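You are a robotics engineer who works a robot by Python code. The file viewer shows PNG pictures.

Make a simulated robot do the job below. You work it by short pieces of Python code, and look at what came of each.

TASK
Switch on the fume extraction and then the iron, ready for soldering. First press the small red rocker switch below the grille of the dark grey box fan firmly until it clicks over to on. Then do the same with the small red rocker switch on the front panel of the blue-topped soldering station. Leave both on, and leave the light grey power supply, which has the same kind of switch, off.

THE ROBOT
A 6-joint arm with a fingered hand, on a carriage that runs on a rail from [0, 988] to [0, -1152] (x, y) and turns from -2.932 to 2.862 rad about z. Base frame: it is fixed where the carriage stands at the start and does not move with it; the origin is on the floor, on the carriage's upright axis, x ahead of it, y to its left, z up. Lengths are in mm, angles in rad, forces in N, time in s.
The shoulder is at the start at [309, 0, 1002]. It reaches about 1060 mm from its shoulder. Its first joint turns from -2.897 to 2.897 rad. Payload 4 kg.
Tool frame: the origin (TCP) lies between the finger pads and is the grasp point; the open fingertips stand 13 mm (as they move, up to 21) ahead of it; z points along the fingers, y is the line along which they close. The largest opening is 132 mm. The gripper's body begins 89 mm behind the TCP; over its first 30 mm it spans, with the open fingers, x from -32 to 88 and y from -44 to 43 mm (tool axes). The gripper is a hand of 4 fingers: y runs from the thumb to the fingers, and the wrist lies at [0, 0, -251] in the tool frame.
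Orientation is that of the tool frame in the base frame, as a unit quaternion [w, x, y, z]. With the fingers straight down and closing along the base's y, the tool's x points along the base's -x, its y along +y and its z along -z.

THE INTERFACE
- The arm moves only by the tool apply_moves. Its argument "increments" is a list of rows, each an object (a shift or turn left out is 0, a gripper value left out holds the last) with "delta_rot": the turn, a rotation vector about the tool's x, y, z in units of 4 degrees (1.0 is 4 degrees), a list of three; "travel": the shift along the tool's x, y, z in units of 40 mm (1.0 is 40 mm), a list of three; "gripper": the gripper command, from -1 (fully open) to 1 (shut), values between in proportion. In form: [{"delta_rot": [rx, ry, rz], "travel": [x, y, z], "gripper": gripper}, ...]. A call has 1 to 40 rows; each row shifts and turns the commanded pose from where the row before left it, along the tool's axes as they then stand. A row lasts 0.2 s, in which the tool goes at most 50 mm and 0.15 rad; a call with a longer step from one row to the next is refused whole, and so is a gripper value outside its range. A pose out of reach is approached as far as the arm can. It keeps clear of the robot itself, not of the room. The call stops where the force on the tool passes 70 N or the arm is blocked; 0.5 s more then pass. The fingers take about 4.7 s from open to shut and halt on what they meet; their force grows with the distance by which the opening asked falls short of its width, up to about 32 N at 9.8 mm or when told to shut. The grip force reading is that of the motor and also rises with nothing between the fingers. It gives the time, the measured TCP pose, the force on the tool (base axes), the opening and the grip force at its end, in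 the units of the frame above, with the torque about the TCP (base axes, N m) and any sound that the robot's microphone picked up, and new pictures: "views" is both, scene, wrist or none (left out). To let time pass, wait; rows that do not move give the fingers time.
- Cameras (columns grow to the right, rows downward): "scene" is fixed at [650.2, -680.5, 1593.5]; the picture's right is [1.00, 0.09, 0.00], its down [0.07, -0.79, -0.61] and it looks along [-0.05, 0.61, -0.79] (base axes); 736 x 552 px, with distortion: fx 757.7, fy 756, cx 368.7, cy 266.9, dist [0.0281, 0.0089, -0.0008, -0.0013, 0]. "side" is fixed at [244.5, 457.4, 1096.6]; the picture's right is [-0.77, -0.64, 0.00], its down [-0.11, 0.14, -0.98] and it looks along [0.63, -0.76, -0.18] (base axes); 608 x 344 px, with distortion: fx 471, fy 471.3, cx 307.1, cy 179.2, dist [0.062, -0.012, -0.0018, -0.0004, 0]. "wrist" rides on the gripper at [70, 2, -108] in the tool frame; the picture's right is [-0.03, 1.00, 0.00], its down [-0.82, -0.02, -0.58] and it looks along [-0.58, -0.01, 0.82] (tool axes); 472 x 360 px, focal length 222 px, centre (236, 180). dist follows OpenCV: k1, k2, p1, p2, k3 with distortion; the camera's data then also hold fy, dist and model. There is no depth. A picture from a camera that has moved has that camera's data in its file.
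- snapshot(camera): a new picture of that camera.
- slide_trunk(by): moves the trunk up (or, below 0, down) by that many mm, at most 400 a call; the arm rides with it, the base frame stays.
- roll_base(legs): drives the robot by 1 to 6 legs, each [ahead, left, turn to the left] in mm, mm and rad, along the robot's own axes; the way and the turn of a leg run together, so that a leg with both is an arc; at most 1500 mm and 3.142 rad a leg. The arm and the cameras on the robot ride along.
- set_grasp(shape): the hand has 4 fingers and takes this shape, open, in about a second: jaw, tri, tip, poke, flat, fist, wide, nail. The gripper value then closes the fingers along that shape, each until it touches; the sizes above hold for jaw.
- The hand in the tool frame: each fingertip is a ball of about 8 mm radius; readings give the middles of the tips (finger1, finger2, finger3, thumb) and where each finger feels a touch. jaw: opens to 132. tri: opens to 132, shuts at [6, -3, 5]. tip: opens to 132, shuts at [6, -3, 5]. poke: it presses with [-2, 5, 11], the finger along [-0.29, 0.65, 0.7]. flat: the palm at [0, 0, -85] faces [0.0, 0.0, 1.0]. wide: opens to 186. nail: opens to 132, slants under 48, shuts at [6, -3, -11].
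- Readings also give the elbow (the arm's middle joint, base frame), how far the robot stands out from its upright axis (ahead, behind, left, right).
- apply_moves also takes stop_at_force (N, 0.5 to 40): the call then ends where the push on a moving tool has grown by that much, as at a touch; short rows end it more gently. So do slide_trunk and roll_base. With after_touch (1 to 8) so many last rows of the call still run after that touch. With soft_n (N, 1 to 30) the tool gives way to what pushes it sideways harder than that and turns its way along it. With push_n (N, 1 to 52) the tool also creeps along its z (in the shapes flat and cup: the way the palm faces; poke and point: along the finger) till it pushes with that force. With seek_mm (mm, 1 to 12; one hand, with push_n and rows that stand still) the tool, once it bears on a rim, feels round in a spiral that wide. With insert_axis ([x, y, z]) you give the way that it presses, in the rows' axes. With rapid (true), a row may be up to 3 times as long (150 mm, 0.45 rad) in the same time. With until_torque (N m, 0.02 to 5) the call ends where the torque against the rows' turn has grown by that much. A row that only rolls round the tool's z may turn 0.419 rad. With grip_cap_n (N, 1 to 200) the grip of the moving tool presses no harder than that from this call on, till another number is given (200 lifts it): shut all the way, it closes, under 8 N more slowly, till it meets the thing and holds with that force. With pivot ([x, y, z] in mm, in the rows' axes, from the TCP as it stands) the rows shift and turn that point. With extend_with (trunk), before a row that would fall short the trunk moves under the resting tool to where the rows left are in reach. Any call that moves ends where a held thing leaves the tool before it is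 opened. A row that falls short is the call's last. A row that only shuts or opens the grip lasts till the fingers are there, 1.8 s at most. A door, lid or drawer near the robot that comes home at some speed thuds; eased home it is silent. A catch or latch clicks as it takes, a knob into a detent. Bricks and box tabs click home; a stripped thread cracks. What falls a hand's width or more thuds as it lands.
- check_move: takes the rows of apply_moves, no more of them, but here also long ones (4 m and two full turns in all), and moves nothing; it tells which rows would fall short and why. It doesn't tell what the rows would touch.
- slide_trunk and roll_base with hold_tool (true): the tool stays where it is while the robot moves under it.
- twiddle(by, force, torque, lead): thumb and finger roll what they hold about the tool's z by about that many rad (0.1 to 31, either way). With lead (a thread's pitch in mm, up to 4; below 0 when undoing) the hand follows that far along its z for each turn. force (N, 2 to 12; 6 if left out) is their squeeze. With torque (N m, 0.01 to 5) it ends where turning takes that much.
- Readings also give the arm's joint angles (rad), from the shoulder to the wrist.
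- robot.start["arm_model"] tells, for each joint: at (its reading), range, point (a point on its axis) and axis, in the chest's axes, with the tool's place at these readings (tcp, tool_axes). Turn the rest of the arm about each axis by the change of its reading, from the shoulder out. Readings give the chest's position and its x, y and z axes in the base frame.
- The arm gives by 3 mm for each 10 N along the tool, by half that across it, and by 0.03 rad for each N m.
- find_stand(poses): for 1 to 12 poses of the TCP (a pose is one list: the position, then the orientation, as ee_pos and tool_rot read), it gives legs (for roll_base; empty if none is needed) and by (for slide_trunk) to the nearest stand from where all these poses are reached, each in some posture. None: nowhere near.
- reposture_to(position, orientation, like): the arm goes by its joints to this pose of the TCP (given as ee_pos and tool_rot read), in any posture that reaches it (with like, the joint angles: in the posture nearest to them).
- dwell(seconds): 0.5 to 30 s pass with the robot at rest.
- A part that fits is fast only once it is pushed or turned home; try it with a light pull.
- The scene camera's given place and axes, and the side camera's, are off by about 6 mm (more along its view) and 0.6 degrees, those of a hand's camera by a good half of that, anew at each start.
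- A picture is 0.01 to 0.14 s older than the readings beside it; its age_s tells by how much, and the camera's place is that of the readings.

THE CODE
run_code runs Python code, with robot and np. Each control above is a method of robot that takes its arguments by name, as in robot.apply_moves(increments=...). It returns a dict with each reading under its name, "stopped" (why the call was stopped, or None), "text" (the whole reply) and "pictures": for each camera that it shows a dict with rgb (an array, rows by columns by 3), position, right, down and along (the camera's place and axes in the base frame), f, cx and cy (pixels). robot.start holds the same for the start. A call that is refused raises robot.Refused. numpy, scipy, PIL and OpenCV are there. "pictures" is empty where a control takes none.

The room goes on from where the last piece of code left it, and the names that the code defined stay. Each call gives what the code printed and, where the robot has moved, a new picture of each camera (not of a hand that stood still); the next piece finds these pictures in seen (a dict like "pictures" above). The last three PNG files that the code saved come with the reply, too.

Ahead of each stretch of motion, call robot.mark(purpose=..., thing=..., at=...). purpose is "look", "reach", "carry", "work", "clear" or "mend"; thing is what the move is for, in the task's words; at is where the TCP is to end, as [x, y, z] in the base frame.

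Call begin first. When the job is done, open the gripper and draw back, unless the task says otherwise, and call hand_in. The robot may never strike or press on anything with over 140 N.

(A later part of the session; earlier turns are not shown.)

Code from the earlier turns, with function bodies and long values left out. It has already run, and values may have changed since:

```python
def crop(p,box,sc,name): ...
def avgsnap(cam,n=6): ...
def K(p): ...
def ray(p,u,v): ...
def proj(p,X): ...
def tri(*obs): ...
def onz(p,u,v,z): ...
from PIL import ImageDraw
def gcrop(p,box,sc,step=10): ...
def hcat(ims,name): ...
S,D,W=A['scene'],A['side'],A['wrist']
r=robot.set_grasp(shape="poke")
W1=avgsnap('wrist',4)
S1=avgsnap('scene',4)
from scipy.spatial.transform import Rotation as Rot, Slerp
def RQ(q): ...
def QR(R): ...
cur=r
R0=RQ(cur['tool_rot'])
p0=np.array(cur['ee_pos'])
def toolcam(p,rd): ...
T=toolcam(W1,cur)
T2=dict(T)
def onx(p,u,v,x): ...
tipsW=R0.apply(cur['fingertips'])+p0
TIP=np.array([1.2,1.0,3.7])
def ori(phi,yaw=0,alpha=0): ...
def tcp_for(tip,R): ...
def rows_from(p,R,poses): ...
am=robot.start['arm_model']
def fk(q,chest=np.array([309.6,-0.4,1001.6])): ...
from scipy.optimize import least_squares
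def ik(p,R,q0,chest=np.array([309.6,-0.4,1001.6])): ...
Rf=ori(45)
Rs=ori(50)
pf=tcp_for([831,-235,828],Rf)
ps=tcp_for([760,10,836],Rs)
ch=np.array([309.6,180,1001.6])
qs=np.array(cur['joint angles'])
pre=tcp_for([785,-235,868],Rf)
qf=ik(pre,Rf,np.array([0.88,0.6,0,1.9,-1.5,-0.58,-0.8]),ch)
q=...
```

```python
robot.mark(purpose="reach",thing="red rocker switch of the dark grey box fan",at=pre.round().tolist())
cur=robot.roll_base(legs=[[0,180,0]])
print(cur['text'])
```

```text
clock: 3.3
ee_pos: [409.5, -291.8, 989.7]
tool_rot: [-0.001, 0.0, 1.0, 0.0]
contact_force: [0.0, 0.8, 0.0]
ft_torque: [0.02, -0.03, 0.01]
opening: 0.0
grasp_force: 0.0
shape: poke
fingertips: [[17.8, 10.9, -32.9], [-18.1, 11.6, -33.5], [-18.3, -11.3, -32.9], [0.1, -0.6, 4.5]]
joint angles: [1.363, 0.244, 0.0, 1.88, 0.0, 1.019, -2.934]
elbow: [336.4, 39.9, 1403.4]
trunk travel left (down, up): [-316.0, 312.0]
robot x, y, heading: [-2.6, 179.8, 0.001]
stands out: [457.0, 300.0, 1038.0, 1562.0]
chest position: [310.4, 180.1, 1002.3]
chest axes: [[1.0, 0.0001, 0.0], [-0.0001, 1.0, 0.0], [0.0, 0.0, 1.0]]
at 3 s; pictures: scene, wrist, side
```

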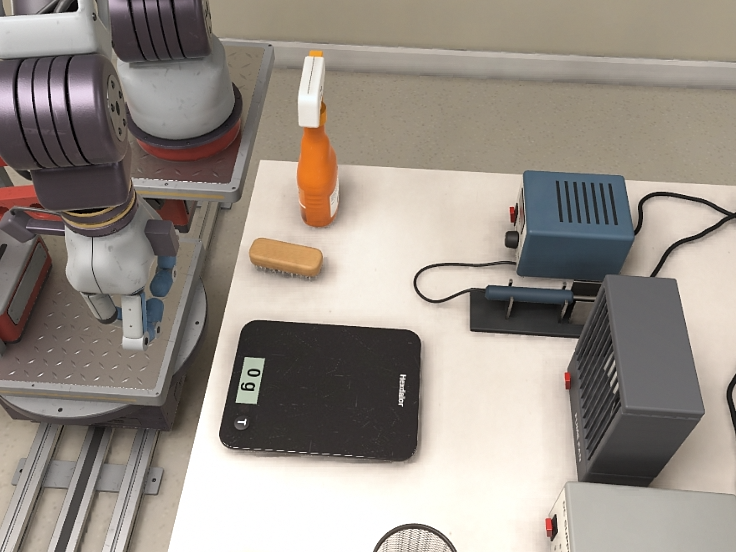

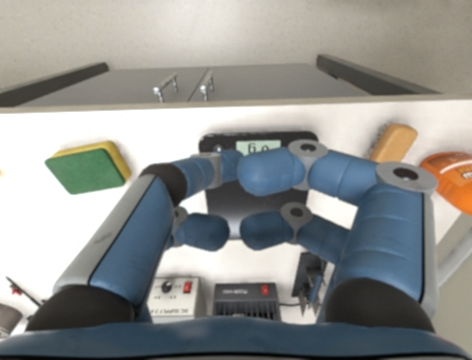

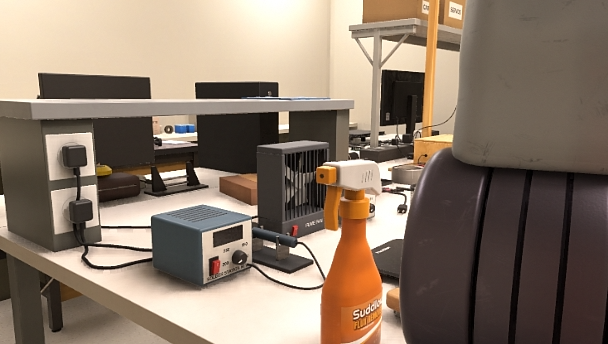

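```python
W2=avgsnap('wrist',4);S2=avgsnap('scene',3)
R0=RQ(cur['tool_rot']);p0=np.array(cur['ee_pos']);ch=np.array(cur['chest position'])
box=(0,30,240,370);im=gcrop(S2,box,3,20);d=ImageDraw.Draw(im)
for t in [(70,2,-108),(88,0,-89),(88,0,-119),(100,0,-130),(0,0,-251),(-50,0,-130),(0,0,4),(-28,30,-25),(-28,-30,-25),(-28,58,-45),(-50,-10,-251)]:
    u,v=proj(S2,R0.apply(t)+p0)[0];X=(u-box[0]+.5)*3;Y=(v-box[1]+.5)*3
    d.ellipse([X-3,Y-3,X+3,Y+3],outline=(255,255,0));d.text((X+4,Y),str(t),fill=(255,255,0))
im.save('a.png')
gcrop(W2,(150,245,340,325),7,10).save('b.png')
def path_wrist(p0,q0,p1,q1,n):
    out=[];q=q0.copy()
    for k in range(1,n+1):
        t=k/n;s=0.5*t+0.5*(3*t*t-2*t**3)
        w=q0+(q1-q0)*s
        p=p0+(p1-p0)*s;p[2]=p0[2]+(p1[2]-p0[2])*s**1.6
        def f(x):
            qq=w.copy();qq[[0,1,3]]=x;return fk(qq,ch)[0]-p
        x=least_squares(f,q[[0,1,3]]).x;q=w.copy();q[[0,1,3]]=x
        t_,R,pts,_=fk(q,ch);out.append((p,R))
        print(q,p.round(),'cam',(p+R.apply([88,0,-95])).round(),'wrist',pts[5].round())
    return out
qf=ik(pre,Rf,qf,ch)
poses=path_wrist(p0,np.array(cur['joint angles']),pre,qf,18)
rows=rows_from(p0,R0,poses)
print(max(np.linalg.norm(r['delta_rot'])*np.radians(4) for r in rows),max(np.linalg.norm(r['travel'])*40 for r in rows))
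print(robot.check_move(increments=rows))
```

```text
[ 1.32  0.22  0.    1.91 -0.05  0.97 -2.86] [ 422. -290.  989.] cam [ 337. -285. 1087.] wrist [ 430. -277. 1240.]
[ 1.26  0.2   0.    1.95 -0.12  0.9  -2.77] [ 437. -288.  988.] cam [ 355. -277. 1088.] wrist [ 452. -258. 1237.]
[ 1.19  0.18  0.    2.   -0.2   0.82 -2.66] [ 454. -285.  986.] cam [ 375. -268. 1086.] wrist [ 475. -236. 1231.]
[ 1.13  0.16  0.    2.05 -0.29  0.73 -2.54] [ 475. -282.  982.] cam [ 395. -257. 1081.] wrist [ 495. -212. 1223.]
[ 1.07  0.15  0.    2.1  -0.39  0.64 -2.4 ] [ 497. -279.  978.] cam [ 415. -248. 1074.] wrist [ 512. -189. 1212.]
[ 1.02  0.14  0.    2.15 -0.5   0.53 -2.26] [ 520. -275.  973.] cam [ 434. -239. 1063.] wrist [ 525. -167. 1200.]
[ 0.97  0.14  0.    2.19 -0.61  0.43 -2.11] [ 545. -272.  966.] cam [ 453. -232. 1049.] wrist [ 534. -150. 1186.]
[ 0.95  0.15  0.    2.23 -0.72  0.31 -1.95] [ 570. -268.  959.] cam [ 472. -227. 1032.] wrist [ 540. -138. 1172.]
[ 0.93  0.17  0.    2.25 -0.84  0.2  -1.79] [ 596. -264.  951.] cam [ 490. -225. 1014.] wrist [ 544. -131. 1158.]
[ 0.92  0.2   0.    2.26 -0.96  0.09 -1.63] [ 622. -260.  942.] cam [ 510. -224.  995.] wrist [ 547. -131. 1144.]
[ 0.92  0.23  0.    2.26 -1.07 -0.03 -1.48] [ 648. -256.  932.] cam [ 530. -225.  976.] wrist [ 550. -136. 1130.]
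[ 0.93  0.28  0.    2.24 -1.18 -0.13 -1.33] [ 672. -253.  922.] cam [ 550. -226.  956.] wrist [ 554. -146. 1117.]
[ 0.94  0.33  0.    2.21 -1.29 -0.24 -1.18] [ 696. -249.  912.] cam [ 571. -228.  938.] wrist [ 560. -160. 1104.]
[ 0.94  0.38  0.    2.17 -1.39 -0.33 -1.05] [ 718. -246.  903.] cam [ 591. -229.  922.] wrist [ 567. -175. 1091.]
[ 0.95  0.44  0.    2.12 -1.48 -0.42 -0.92] [ 738. -243.  893.] cam [ 610. -231.  907.] wrist [ 576. -192. 1079.]
[ 0.95  0.49  0.    2.06 -1.56 -0.5  -0.82] [ 756. -240.  885.] cam [ 627. -233.  894.] wrist [ 586. -209. 1067.]
[ 0.95  0.54  0.    2.01 -1.63 -0.57 -0.72] [ 771. -238.  878.] cam [ 642. -235.  884.] wrist [ 596. -224. 1057.]
[ 0.95  0.57  0.    1.96 -1.68 -0.62 -0.65] [ 783. -236.  871.] cam [ 654. -236.  876.] wrist [ 605. -236. 1049.]
0.11042153343757345 27.680164368460275
{'stopped': None, 'text': 'every row is in reach\nfingertips at the last pose, as now bent (base frame): [[746.0, -225.0, 882.0], [771.0, -225.0, 908.0], [771.0, -247.0, 908.0], [786.0, -236.0, 868.0]]', 'every row is in reach': '', 'fingertips at the last pose, as now bent (base frame)': [[746.0, -225.0, 882.0], [771.0, -225.0, 908.0], [771.0, -247.0, 908.0], [786.0, -236.0, 868.0]], 'pictures': {}}
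at 3 s; pictures: scene, wrist, side, a.png, b.png
```

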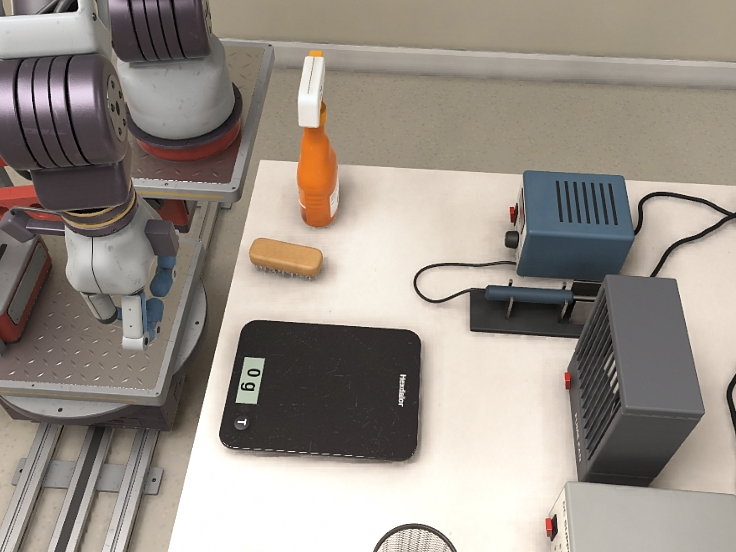

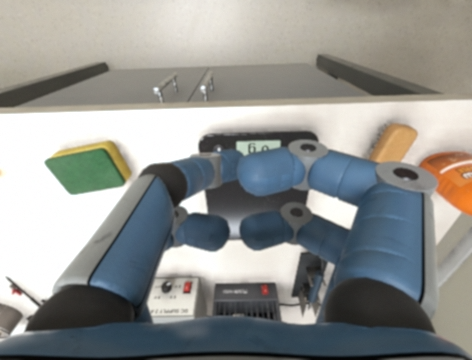

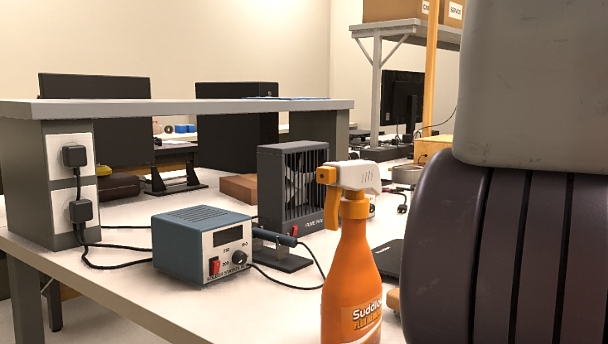

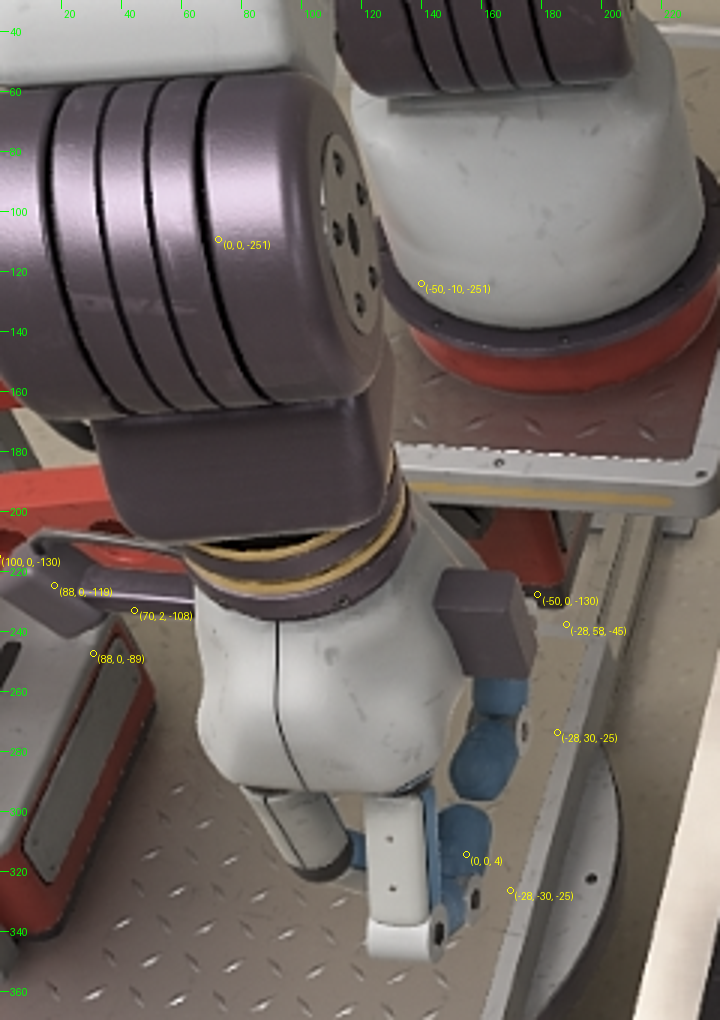

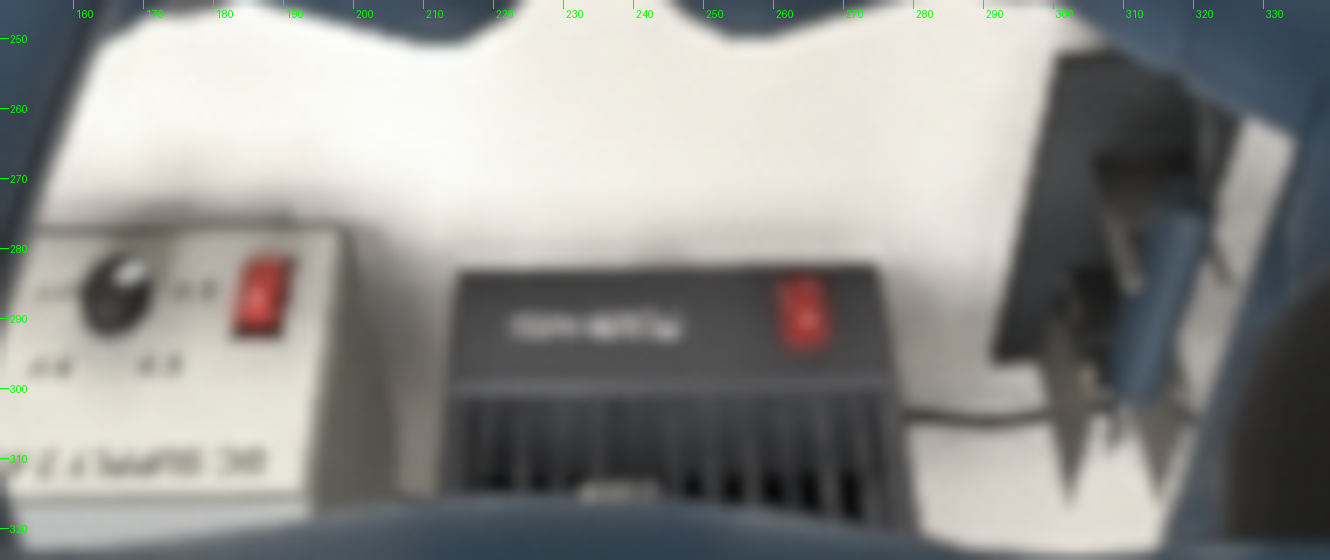

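```python
import io,contextlib
pre=tcp_for([800,-236,858],Rf)
qf=ik(pre,Rf,qf,ch)
with contextlib.redirect_stdout(io.StringIO()):
    poses=path_wrist(p0,np.array(cur['joint angles']),pre,qf,18)
rows=rows_from(p0,R0,poses)
c=robot.check_move(increments=rows);print(c['text'])
if c['text'].startswith('every'):
    robot.mark(purpose="reach",thing="red rocker switch of the dark grey box fan",at=pre.round().tolist())
    cur=robot.apply_moves(increments=rows)
    cmd=poses[-1]
    print(cur['text'],cmd[0],QR(cmd[1]))
```

```text
every row is in reach
fingertips at the last pose, as now bent (base frame): [[761.0, -226.0, 872.0], [787.0, -226.0, 898.0], [787.0, -248.0, 898.0], [801.0, -237.0, 858.0]]
clock: 7.9
ee_pos: [797.0, -236.5, 861.5]
tool_rot: [0.383, 0.002, 0.924, -0.001]
contact_force: [0.0, -1.2, -0.4]
ft_torque: [0.01, 0.01, -0.01]
opening: 0.0
grasp_force: 0.0
shape: poke
fingertips: [[17.8, 10.9, -32.9], [-18.1, 11.6, -33.5], [-18.3, -11.3, -32.9], [0.1, -0.6, 4.5]]
joint angles: [0.93, 0.607, 0.0, 1.934, -1.66, -0.604, -0.648]
elbow: [473.0, -38.6, 1326.1]
joints allow a turn about the tool's z of: [3.665, -2.269]
trunk travel left (down, up): [-316.0, 312.0]
robot x, y, heading: [1.4, 178.8, -0.001]
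stands out: [814.0, 300.0, 1037.0, 1563.0]
chest position: [309.2, 180.9, 1003.0]
chest axes: [[1.0, 0.0001, 0.0], [-0.0001, 1.0, 0.0], [0.0, 0.0, 1.0]] [ 798.23 -237.    861.46] [np.float64(0.3826834318431303), np.float64(-2.698010703738873e-10), np.float64(0.9238795327274893), np.float64(6.887592718385348e-10)]
at 8 s; pictures: scene, wrist, side
```

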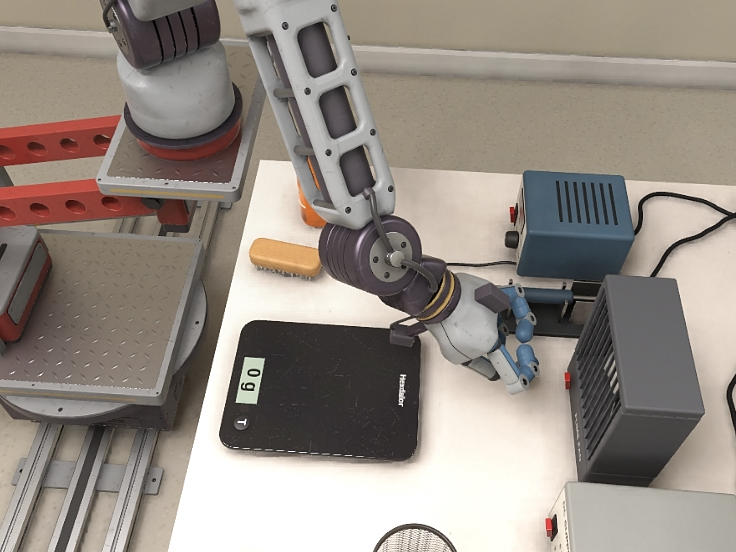

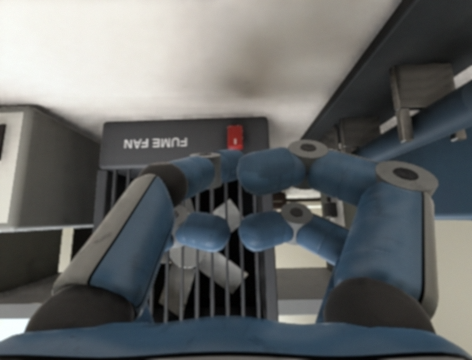

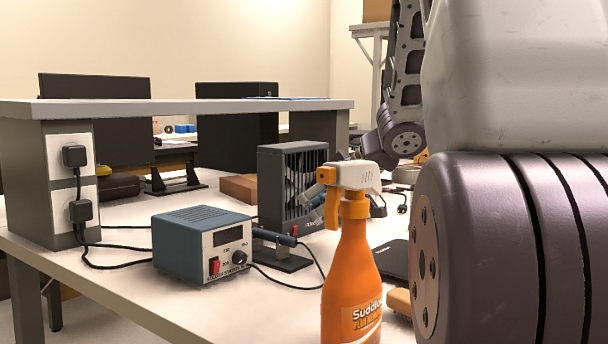

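```python
W3=avgsnap('wrist',4);S3=avgsnap('scene',3);D3=avgsnap('side',4);rd3=cur
def tipsw(rd): return RQ(rd['tool_rot']).apply(rd['fingertips'])+rd['ee_pos']
def over(p,box,sc,pts,rad=8,step=10):
    im=gcrop(p,box,sc,step);d=ImageDraw.Draw(im)
    for X in pts:
        u,v=proj(p,X)[0];dep=(np.array(X)-p['position'])@p['along'];rr=rad*p['f']/dep*sc
        x=(u-box[0]+.5)*sc;y=(v-box[1]+.5)*sc
        d.ellipse([x-rr,y-rr,x+rr,y+rr],outline=(255,255,0));d.point((x,y),fill=(255,255,0))
    return im
tw=tipsw(cur);print(tw)
over(W3,(190,110,290,200),10,tw).save('a.png')
over(S3,(480,280,590,400),8,tw).save('b.png')
over(D3,(275,170,345,245),12,tw).save('c.png')
print(proj(W3,tw),proj(S3,tw),proj(D3,tw))
```

```text
[[ 761.19 -225.44  872.16]
 [ 786.14 -224.84  897.98]
 [ 786.61 -247.74  897.7 ]
 [ 800.11 -237.11  858.25]]
[[258.86 180.13]
 [257.89 239.26]
 [212.43 239.42]
 [233.02 168.61]] [[504.26 345.08]
 [530.84 333.83]
 [532.14 352.13]
 [537.91 363.24]] [[327.65 215.17]
 [317.07 199.85]
 [324.26 197.93]
 [315.3  217.67]]
at 8 s; pictures: a.png, b.png, c.png
```

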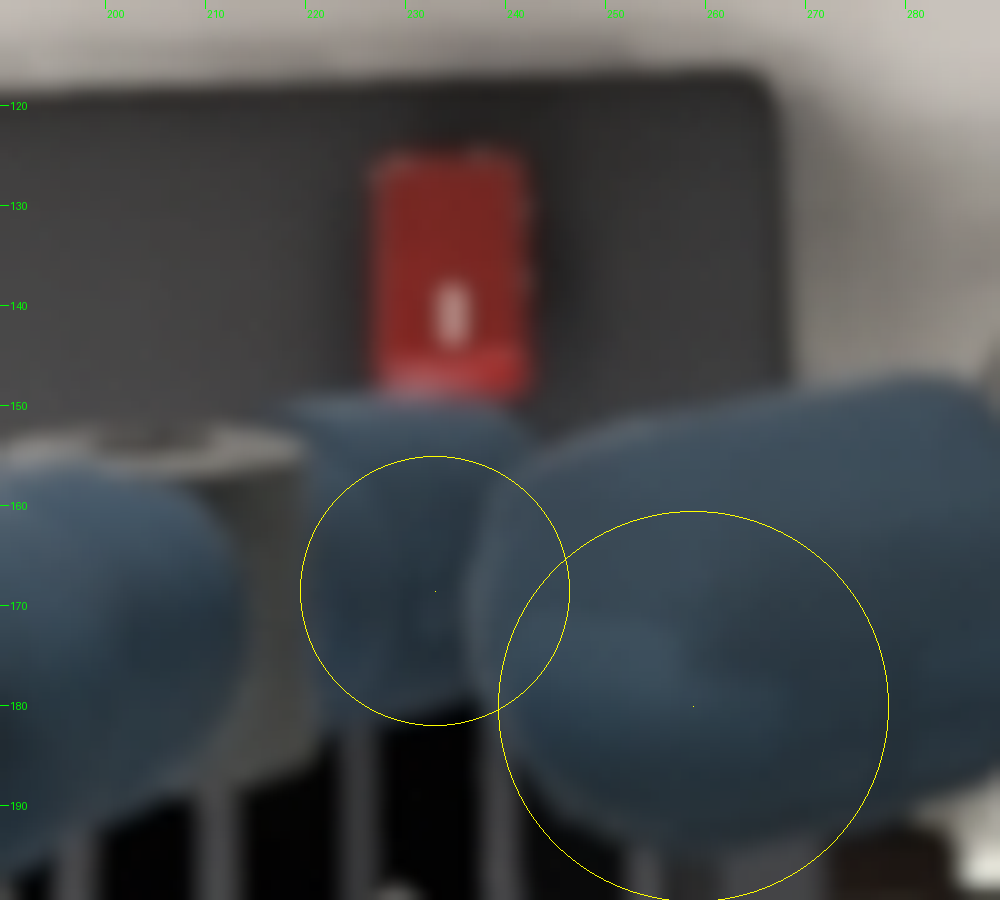

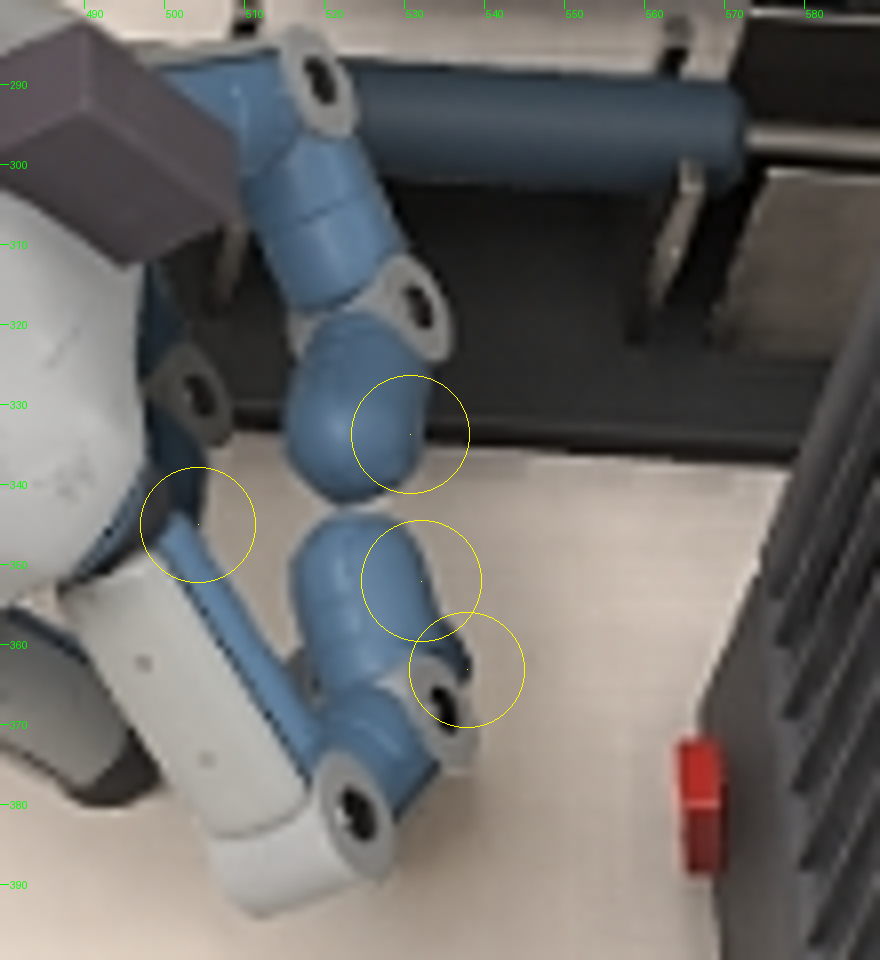

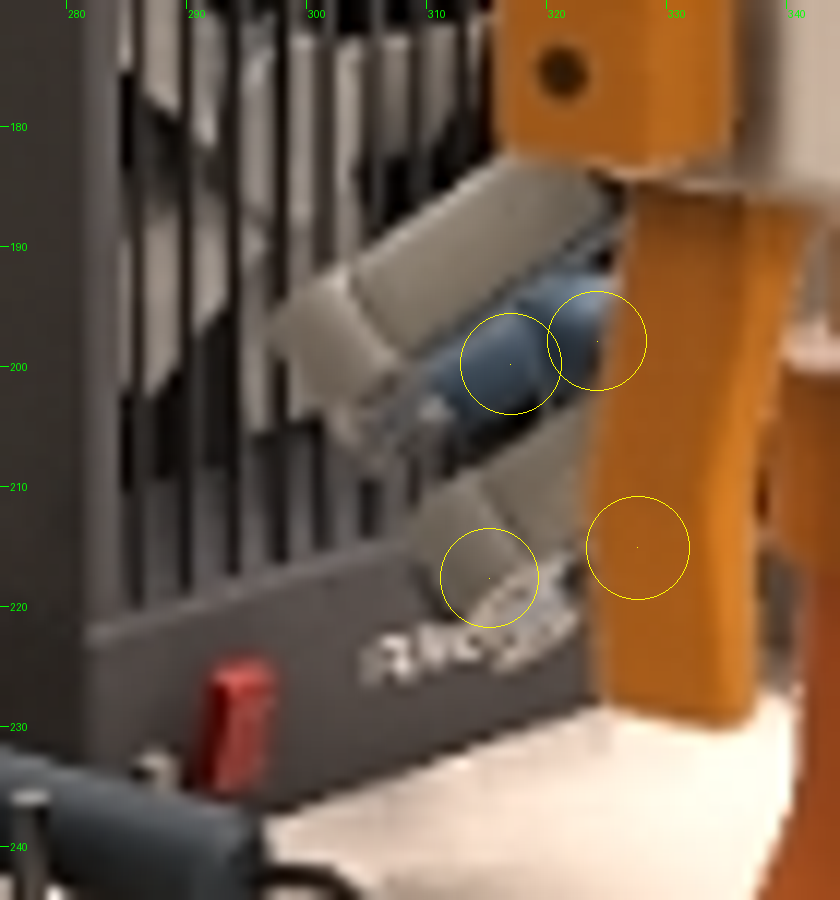

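```python
def wfix(p):
    q=dict(p);q['position']=np.array(p['position'])+2.5*np.array(p['down']);return q
Sc=dict(S);Sc['cx']=S['cx']-7.3;Sc['cy']=S['cy']-0.5
print('top edge',tri((wfix(W3),234.8,145.5),(Sc,564.3,376)),tri((wfix(W3),234.8,145.5),(D,295.8,225.8)))
print('bottom edge',tri((wfix(W3),234.3,124.8),(Sc,565,385)),tri((wfix(W3),234.3,124.8),(D,294.5,235.5)))
print('I',onx(wfix(W3),234.7,141,849),tri((wfix(W3),234.7,141),(wfix(W2),264.8,290)))
print('edges',onx(wfix(W3),226.7,140,849),onx(wfix(W3),242.5,140,849),'fan bottom',onx(wfix(W3),234,117.3,859))
print('station',tri((Sc,509.5,209.5),(D,216.8,261)),tri((Sc,510.3,219),(D,215.5,273)))
print('stand corner',onz(Sc,471,330,810),'post',onz(Sc,510,300,850),onz(Sc,566,300,850))
```

```text
top edge (array([ 842.4, -236.3,  832.5]), [0.5, 0.5]) (array([ 849.9, -236.9,  831.3]), [1.5, 1.5])
bottom edge (array([ 847.4, -236.5,  812.7]), [0.4, 0.4]) (array([ 853.6, -237. ,  810.8]), [1.0, 1.0])
I [ 849.  -236.8  826.1] (array([ 840.2, -236.4,  829.5]), [0.3, 0.3])
edges [ 849.  -243.5  825.1] [ 849.  -230.2  825.4] fan bottom [ 859.  -237.2  800.2]
station (array([790.1,  11.5, 840.3]), [4.2, 4.2]) (array([794. ,  12. , 820.4]), [3.8, 3.8])
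stand corner [ 739.6 -168.1  810. ] post [ 781.4 -147.4  850. ] [ 847.9 -141.5  850. ]
at 8 s; pictures: none, as the robot has not moved
```

```python
TIP=np.array([0.6,0.2,4.2])
def pose(rd): return np.array(rd['ee_pos']),RQ(rd['tool_rot'])
def bez(P,t):
    P=[np.array(p,float) for p in P]
    while len(P)>1: P=[a+(b-a)*t for a,b in zip(P,P[1:])]
    return P[0]
p0,R0=pose(cur)
st=tcp_for([830,-236.6,828.5],Rf)
sl=Slerp([0,1],Rot.concatenate([R0,Rf]))
poses=[(bez([p0,st+[-12,0,0],st],t),sl(t)) for t in (0.15,0.38,0.62,0.84,1)]
robot.mark(purpose="reach",thing="red rocker switch of the dark grey box fan",at=st.round().tolist())
cur=robot.apply_moves(increments=rows_from(p0,R0,poses),views='wrist')
W4=cur['pictures']['wrist'];print(cur['text'],tipsw(cur)[3])
over(W4,(190,120,290,210),8,tipsw(cur)).save('a.png')
p0,R0=pose(cur)
end=tcp_for([851,-236.6,828.5],Rf)
n=14
poses=[(np.array([p0[0]+(end[0]-p0[0])*k/n,*(p0+(end-p0)*min(1,k/2))[1:]]),R0) for k in range(1,n+1)]
robot.mark(purpose="work",thing="red rocker switch of the dark grey box fan",at=(end-[6,0,0]).round().tolist())
cur=robot.apply_moves(increments=rows_from(p0,R0,poses),stop_at_force=6)
print(cur['text'],tipsw(cur)[3])
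```

```text
clock: 9.3
ee_pos: [827.8, -237.2, 831.8]
tool_rot: [0.383, -0.002, 0.924, 0.002]
contact_force: [0.4, -0.1, 0.5]
ft_torque: [0.03, -0.05, 0.01]
opening: 0.0
grasp_force: 0.1
shape: poke
fingertips: [[17.8, 10.9, -32.9], [-18.1, 11.6, -33.5], [-18.3, -11.3, -32.9], [0.1, -0.6, 4.5]]
joint angles: [0.888, 0.691, 0.0, 1.869, -1.602, -0.585, -0.682]
elbow: [497.2, -52.3, 1304.2]
joints allow a turn about the tool's z of: [3.665, -2.269]
trunk travel left (down, up): [-316.0, 312.0]
robot x, y, heading: [1.4, 178.8, -0.001]
stands out: [844.0, 300.0, 1037.0, 1563.0]
chest position: [309.2, 180.9, 1003.0]
chest axes: [[1.0, 0.0001, 0.0], [-0.0001, 1.0, 0.0], [0.0, 0.0, 1.0]] [ 830.92 -237.78  828.55]
clock: 12.5
ee_pos: [847.6, -236.4, 833.6]
tool_rot: [0.383, -0.002, 0.924, 0.002]
contact_force: [-2.0, -0.3, -0.5]
ft_torque: [0.02, 0.0, -0.03]
opening: 0.0
grasp_force: 0.1
shape: poke
fingertips: [[17.8, 10.9, -32.9], [-18.1, 11.6, -33.5], [-18.3, -11.3, -32.9], [0.0, -1.3, 6.1]]
touch: [-, -, -, [-7.7, -1.0, 12.9]]
joint angles: [0.86, 0.709, 0.0, 1.831, -1.614, -0.569, -0.641]
elbow: [510.1, -50.8, 1298.0]
joints allow a turn about the tool's z of: [3.665, -2.269]
trunk travel left (down, up): [-316.0, 312.0]
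robot x, y, heading: [1.4, 178.8, -0.001]
stands out: [865.0, 300.0, 1037.0, 1563.0]
chest position: [309.2, 181.0, 1003.0]
chest axes: [[1.0, 0.0001, 0.0], [-0.0001, 1.0, 0.0], [0.0, 0.0, 1.0]]
heard: click [ 851.92 -237.67  829.29]
at 13 s; pictures: scene, wrist, side, a.png
```

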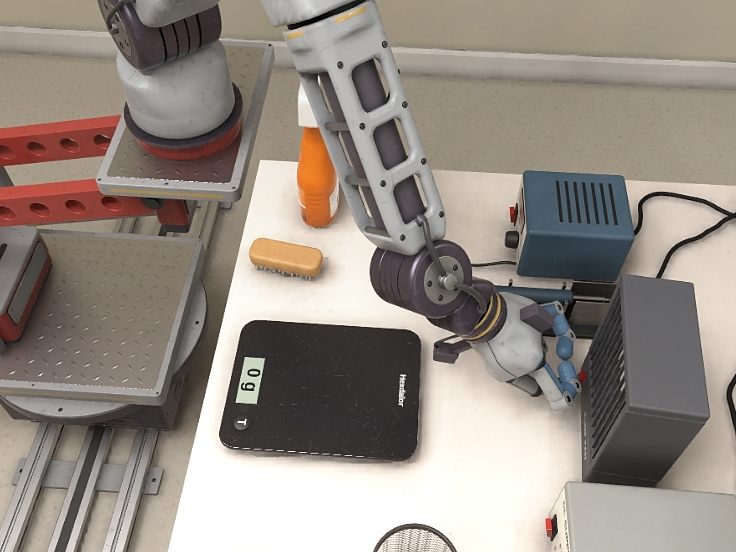

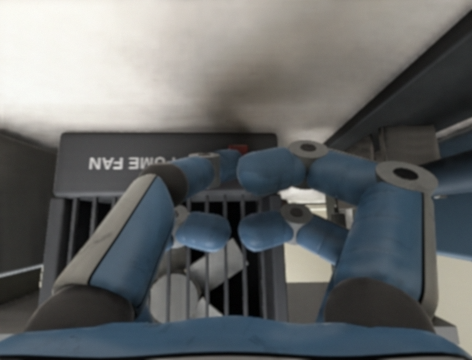

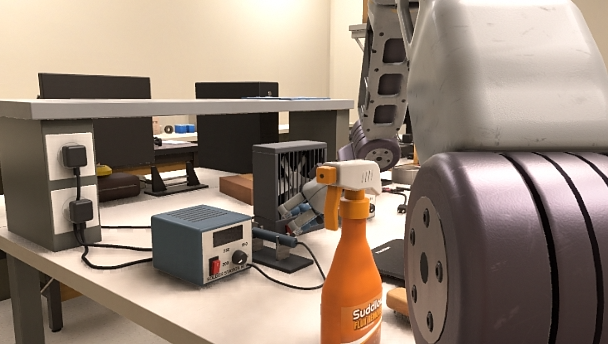

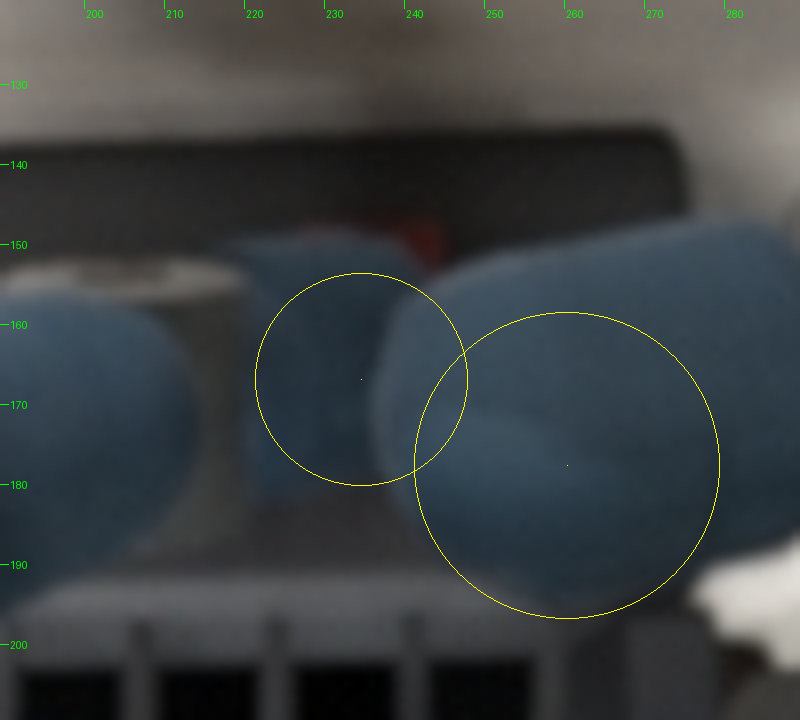

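```python
W5=avgsnap('wrist',3);S5=avgsnap('scene',3);D5=avgsnap('side',3)
hcat([gcrop(S,(550,260,720,500),4,20),gcrop(S5,(550,260,720,500),4,20)],'a.png')
hcat([gcrop(S,(550,350,600,415),12),gcrop(S5,(555,350,605,415),12)],'b.png')
hcat([gcrop(D,(245,135,335,250),7),gcrop(D5,(245,135,335,250),7)],'c.png')
```

```text
at 16 s; pictures: a.png, b.png, c.png
```

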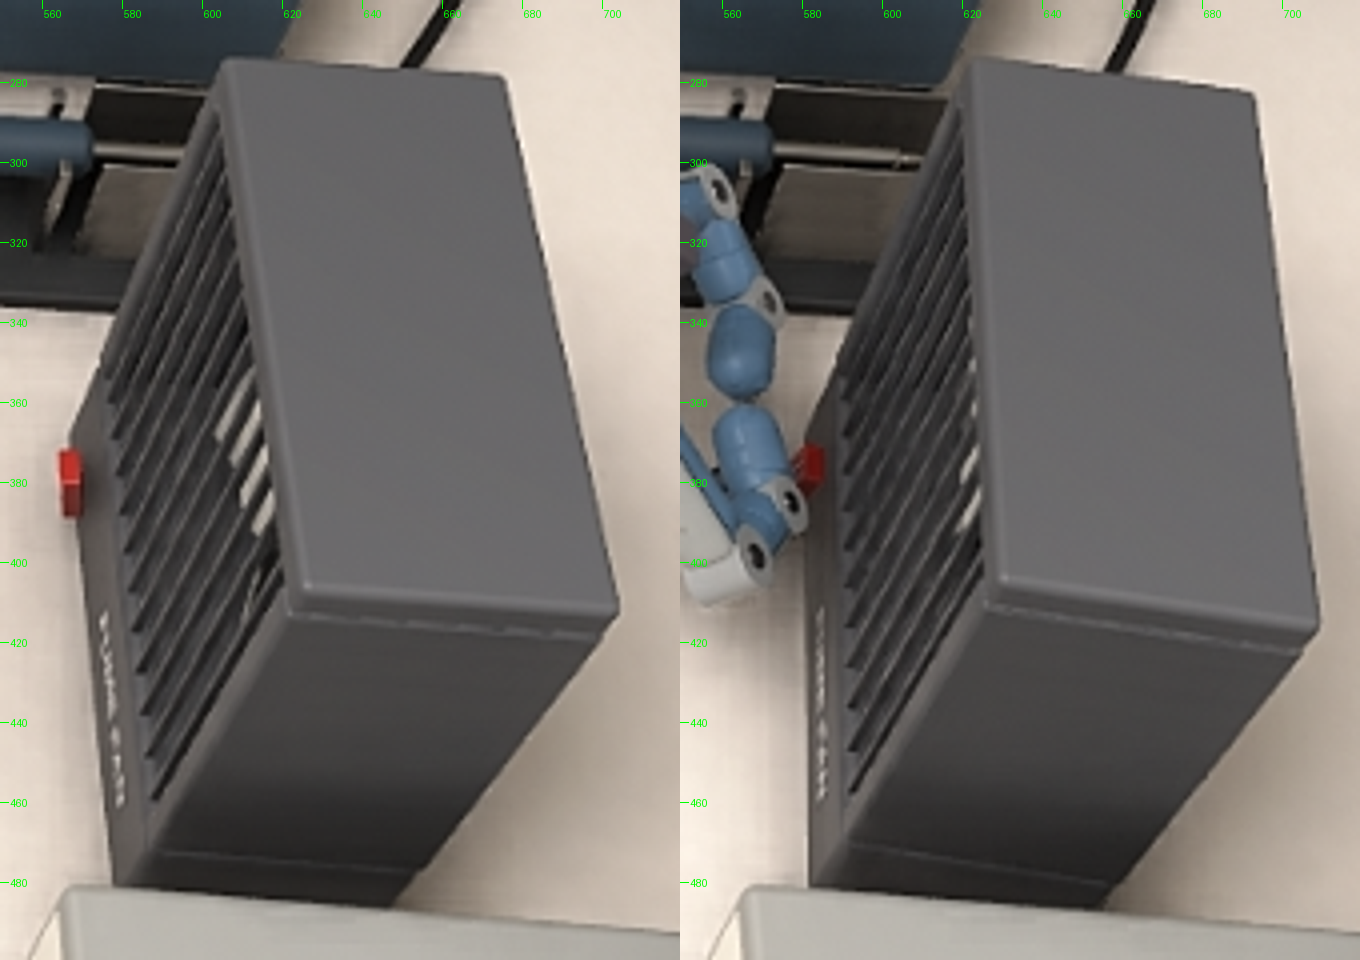

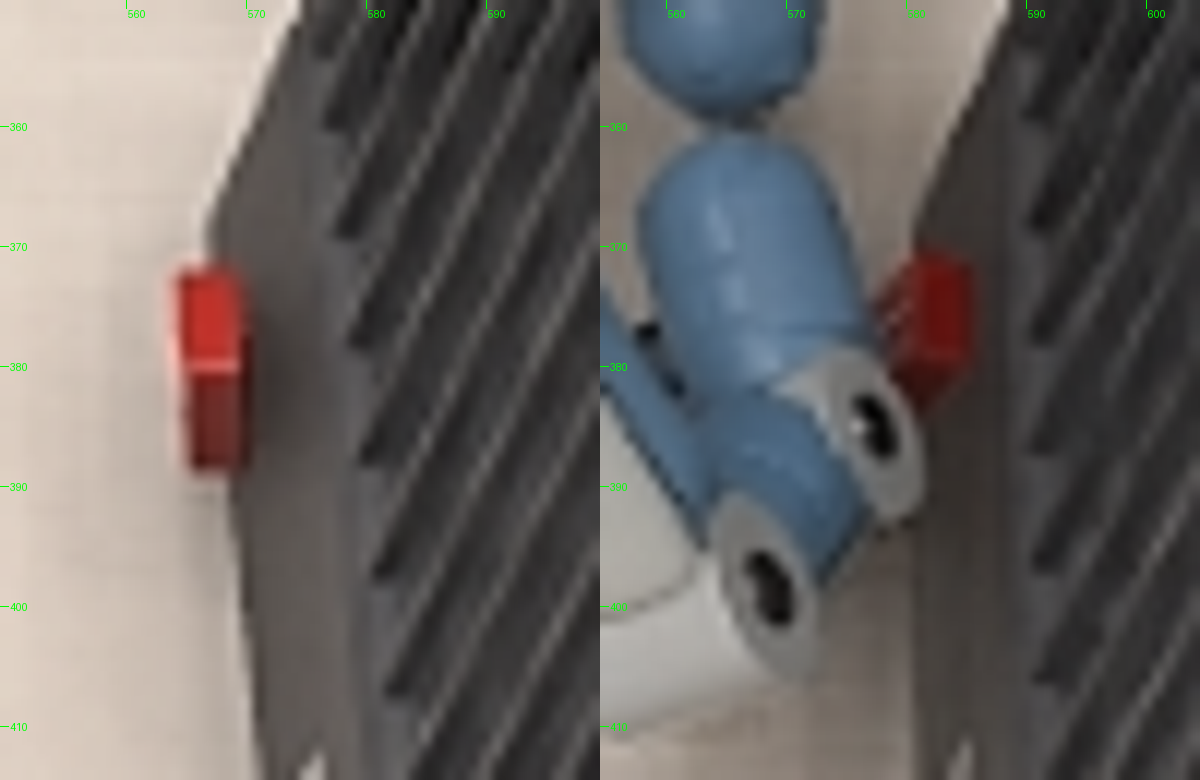

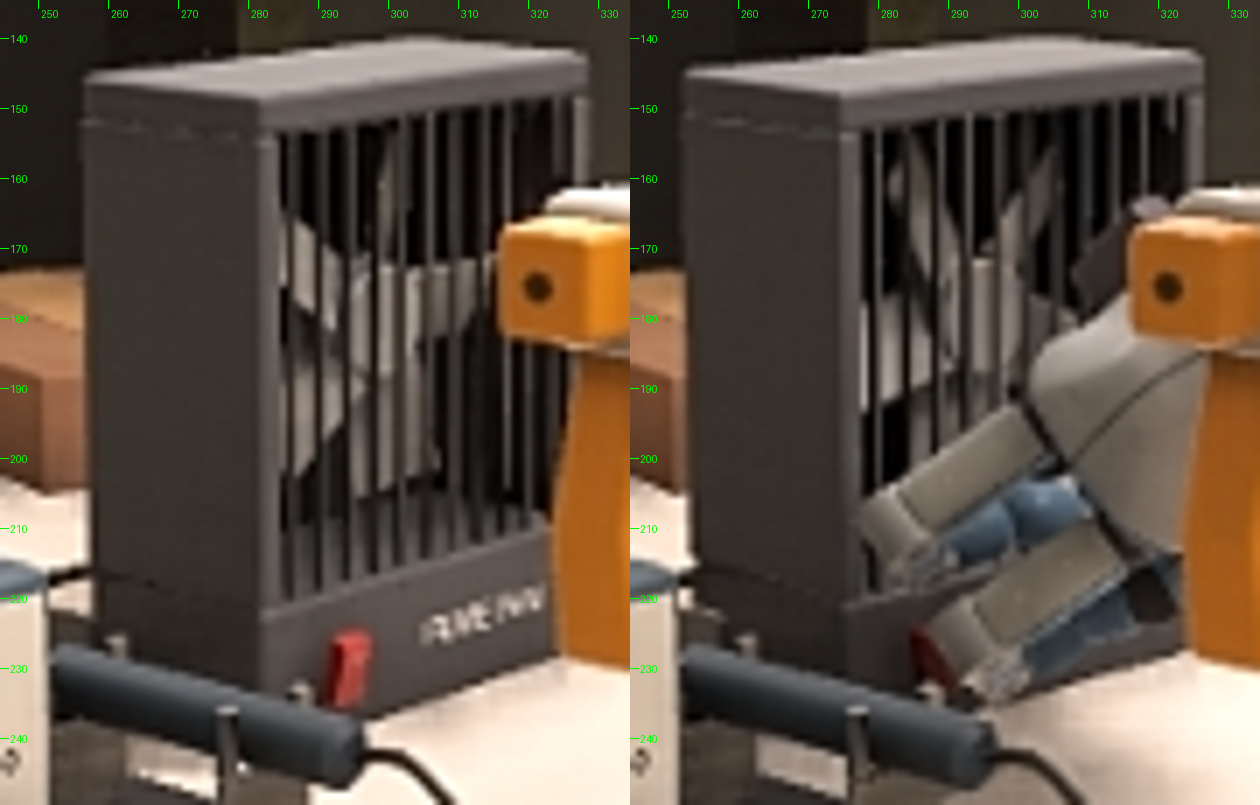

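```python
Sb=dict(S);Sb['cx']=S['cx']-9.5
print('bottle',tri((Sb,316,52),(D,322,166)),tri((Sb,310,122),(D,380,170)))
for uv in((325,59),(324,80),(321,97),(319,126),(305,57),(298,95)): print(uv,onz(Sb,*uv,1025),onz(Sb,*uv,1000))
print('station edge',onz(Sc,509.5,209.5,840),onz(Sc,509.5,209.5,837),'knob',onz(Sc,504.5,239,834),'panel',onz(Sc,526,231.5,892))
Rs=ori(53)
p0,R0=pose(cur);t0=p0+R0.apply(TIP)
ctrl=[t0,[785,-237,835],[735,-225,925],[770,-90,905],[765,9,866]]
n=16;sl=Slerp([0,1],Rot.concatenate([R0,Rs]))
def boxd(P,lo,hi): return np.min(np.linalg.norm(np.maximum(0,np.maximum(np.array(lo)-P,P-np.array(hi))),axis=-1))
hand=np.array([(0,0,4),(7,-15,-7),(15,-30,-30),(18,30,-25),(-18,30,-25),(-18,-30,-25),(18,58,-45),(-18,58,-45),(-18,-58,-45),(18,11,-32),(20,42,-85),(20,-42,-85),(-20,42,-85),(-20,-42,-85),(78,10,-103),(78,-10,-103),(86,0,-122)],float)
obst={'head':([512,-30,985],[545,92,1033]),'bottle':([495,-30,800],[562,60,990]),'station':([796,-72,800],[925,38,894]),'knob':([781,-46,821],[797,-20,847]),'iron':([735,-152,800],[900,-105,857]),'fan':([858,-355,800],[940,-200,992]),'scale':([460,-350,800],[682,-180,827])}
def clear(p,R,q):
    _,_,pts,ax=fk(q,ch);a=ax[5]/np.linalg.norm(ax[5]);u=np.cross(a,[0,0,1]);u/=np.linalg.norm(u);v=np.cross(a,u)
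    th=np.linspace(0,6.28,36)
    drum=np.array([pts[5]+a*h+40*(np.cos(t)*u+np.sin(t)*v) for h in(-40,-20,0,20,40) for t in th])
    H=R.apply(hand)+p
    o={k:round(boxd(H,*b)-10) for k,b in obst.items()}
    o['drum']=round(boxd(drum,*obst['head']));o['fore']=round(boxd(np.linspace(pts[5],pts[4],10)[1:],*obst['head'])-45)
    return o
q=np.array(cur['joint angles']);poses=[]
for k in range(1,n+1):
    t=k/n;s=0.3*t+0.7*(3*t*t-2*t**3)
    R=sl(np.clip((s-0.1)/0.7,0,1));p=tcp_for(bez(ctrl,s),R);poses.append((p,R));q=ik(p,R,q,ch)
    print(bez(ctrl,s).round(),q,clear(p,R,q))
for tip in([771,9,837],[782,9,837]):
    p=tcp_for(tip,Rs);q=ik(p,Rs,q,ch);print(tip,q,clear(p,Rs,q))
rows=rows_from(p0,R0,poses)
print(max(np.linalg.norm(r['travel'])*40 for r in rows))
print(robot.check_move(increments=rows_from(p0,R0,poses+[(tcp_for([771,9,837],Rs),Rs),(tcp_for([783,9,837],Rs),Rs)]))['text'])
```

```text
bottle (array([ 532.8,   81.9, 1022.4]), [3.2, 3.2]) (array([ 535.4,  -29. , 1006. ]), [1.0, 1.0])
(325, 59) [ 543.6   62.5 1025. ] [ 538.9   95.1 1000. ]
(324, 80) [ 546.9   23.7 1025. ] [ 542.3   54.7 1000. ]
(321, 97) [ 547.    -6.4 1025. ] [ 542.4   23.2 1000. ]
(319, 126) [ 550.5  -54.9 1025. ] [ 546.1  -27.4 1000. ]
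(305, 57) [ 519.3   64.1 1025. ] [ 513.6   96.8 1000. ]
(298, 95) [ 520.4   -5.4 1025. ] [ 514.7   24.3 1000. ]
station edge [787.    7.6 840. ] [787.5  10.3 837. ] knob [780.1 -39.2 834. ] panel [796.3 -74.  892. ]
[ 843. -236.  831.] [ 0.87  0.7   0.    1.85 -1.61 -0.58 -0.66] {'head': 274, 'bottle': 236, 'station': 97, 'knob': 123, 'iron': 17, 'fan': 4, 'scale': 25, 'drum': 183, 'fore': 143}
[ 833. -236.  834.] [ 0.88  0.68  0.    1.87 -1.61 -0.58 -0.67] {'head': 268, 'bottle': 230, 'station': 96, 'knob': 123, 'iron': 16, 'fan': 15, 'scale': 24, 'drum': 178, 'fore': 142}
[ 820. -235.  839.] [ 0.9   0.66  0.    1.9  -1.62 -0.59 -0.68] {'head': 258, 'bottle': 223, 'station': 95, 'knob': 122, 'iron': 16, 'fan': 27, 'scale': 24, 'drum': 171, 'fore': 141}
[ 807. -232.  847.] [ 0.91  0.63  0.    1.93 -1.65 -0.59 -0.66] {'head': 245, 'bottle': 214, 'station': 93, 'knob': 122, 'iron': 16, 'fan': 41, 'scale': 33, 'drum': 164, 'fore': 140}
[ 793. -226.  857.] [ 0.92  0.59  0.    1.96 -1.69 -0.59 -0.63] {'head': 230, 'bottle': 202, 'station': 90, 'knob': 121, 'iron': 19, 'fan': 54, 'scale': 45, 'drum': 155, 'fore': 139}
[ 781. -216.  868.] [ 0.92  0.54  0.    2.   -1.72 -0.58 -0.6 ] {'head': 212, 'bottle': 188, 'station': 85, 'knob': 119, 'iron': 26, 'fan': 66, 'scale': 58, 'drum': 143, 'fore': 135}
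[ 772. -201.  879.] [ 0.92  0.49  0.    2.05 -1.75 -0.56 -0.56] {'head': 190, 'bottle': 170, 'station': 80, 'knob': 115, 'iron': 28, 'fan': 76, 'scale': 71, 'drum': 129, 'fore': 128}
[ 765. -180.  888.] [ 0.9   0.44  0.    2.1  -1.77 -0.54 -0.53] {'head': 167, 'bottle': 149, 'station': 73, 'knob': 109, 'iron': 32, 'fan': 84, 'scale': 81, 'drum': 113, 'fore': 117}
[ 762. -155.  894.] [ 0.86  0.39  0.    2.15 -1.76 -0.51 -0.51] {'head': 142, 'bottle': 126, 'station': 64, 'knob': 100, 'iron': 27, 'fan': 91, 'scale': 86, 'drum': 96, 'fore': 102}
[ 761. -127.  895.] [ 0.81  0.35  0.    2.21 -1.74 -0.48 -0.5 ] {'head': 118, 'bottle': 101, 'station': 48, 'knob': 85, 'iron': 29, 'fan': 99, 'scale': 91, 'drum': 81, 'fore': 85}
[762. -97. 894.] [ 0.75  0.32  0.    2.26 -1.68 -0.43 -0.51] {'head': 98, 'bottle': 77, 'station': 32, 'knob': 62, 'iron': 28, 'fan': 110, 'scale': 101, 'drum': 72, 'fore': 71}
[763. -68. 889.] [ 0.69  0.3   0.    2.31 -1.6  -0.39 -0.56] {'head': 86, 'bottle': 59, 'station': 22, 'knob': 41, 'iron': 33, 'fan': 122, 'scale': 115, 'drum': 60, 'fore': 59}
[765. -41. 883.] [ 0.63  0.29  0.    2.36 -1.45 -0.37 -0.66] {'head': 83, 'bottle': 50, 'station': 21, 'knob': 29, 'iron': 46, 'fan': 138, 'scale': 131, 'drum': 35, 'fore': 52}
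[765. -19. 876.] [ 0.58  0.28  0.    2.39 -1.31 -0.35 -0.77] {'head': 87, 'bottle': 49, 'station': 20, 'knob': 23, 'iron': 58, 'fan': 153, 'scale': 146, 'drum': 26, 'fore': 47}
[765.  -2. 870.] [ 0.54  0.28  0.    2.42 -1.18 -0.34 -0.86] {'head': 91, 'bottle': 49, 'station': 20, 'knob': 23, 'iron': 68, 'fan': 167, 'scale': 157, 'drum': 23, 'fore': 43}
[765.   9. 866.] [ 0.52  0.28  0.    2.44 -1.09 -0.34 -0.93] {'head': 93, 'bottle': 49, 'station': 21, 'knob': 28, 'iron': 72, 'fan': 175, 'scale': 163, 'drum': 21, 'fore': 40}
[771, 9, 837] [ 0.51  0.37  0.    2.44 -0.9  -0.38 -1.13] {'head': 118, 'bottle': 55, 'station': 15, 'knob': 16, 'iron': 54, 'fan': 172, 'scale': 152, 'drum': 21, 'fore': 29}
[782, 9, 837] [ 0.49  0.38  0.    2.41 -0.91 -0.37 -1.11] {'head': 125, 'bottle': 66, 'station': 4, 'knob': 8, 'iron': 54, 'fan': 166, 'scale': 155, 'drum': 32, 'fore': 38}
30.015150907673963
every row is in reach
fingertips at the last pose, as now bent (base frame): [[747.0, 20.0, 854.0], [776.0, 20.0, 876.0], [776.0, -2.0, 876.0], [783.0, 9.0, 834.0]]
at 18 s; pictures: scene, wrist, side
```

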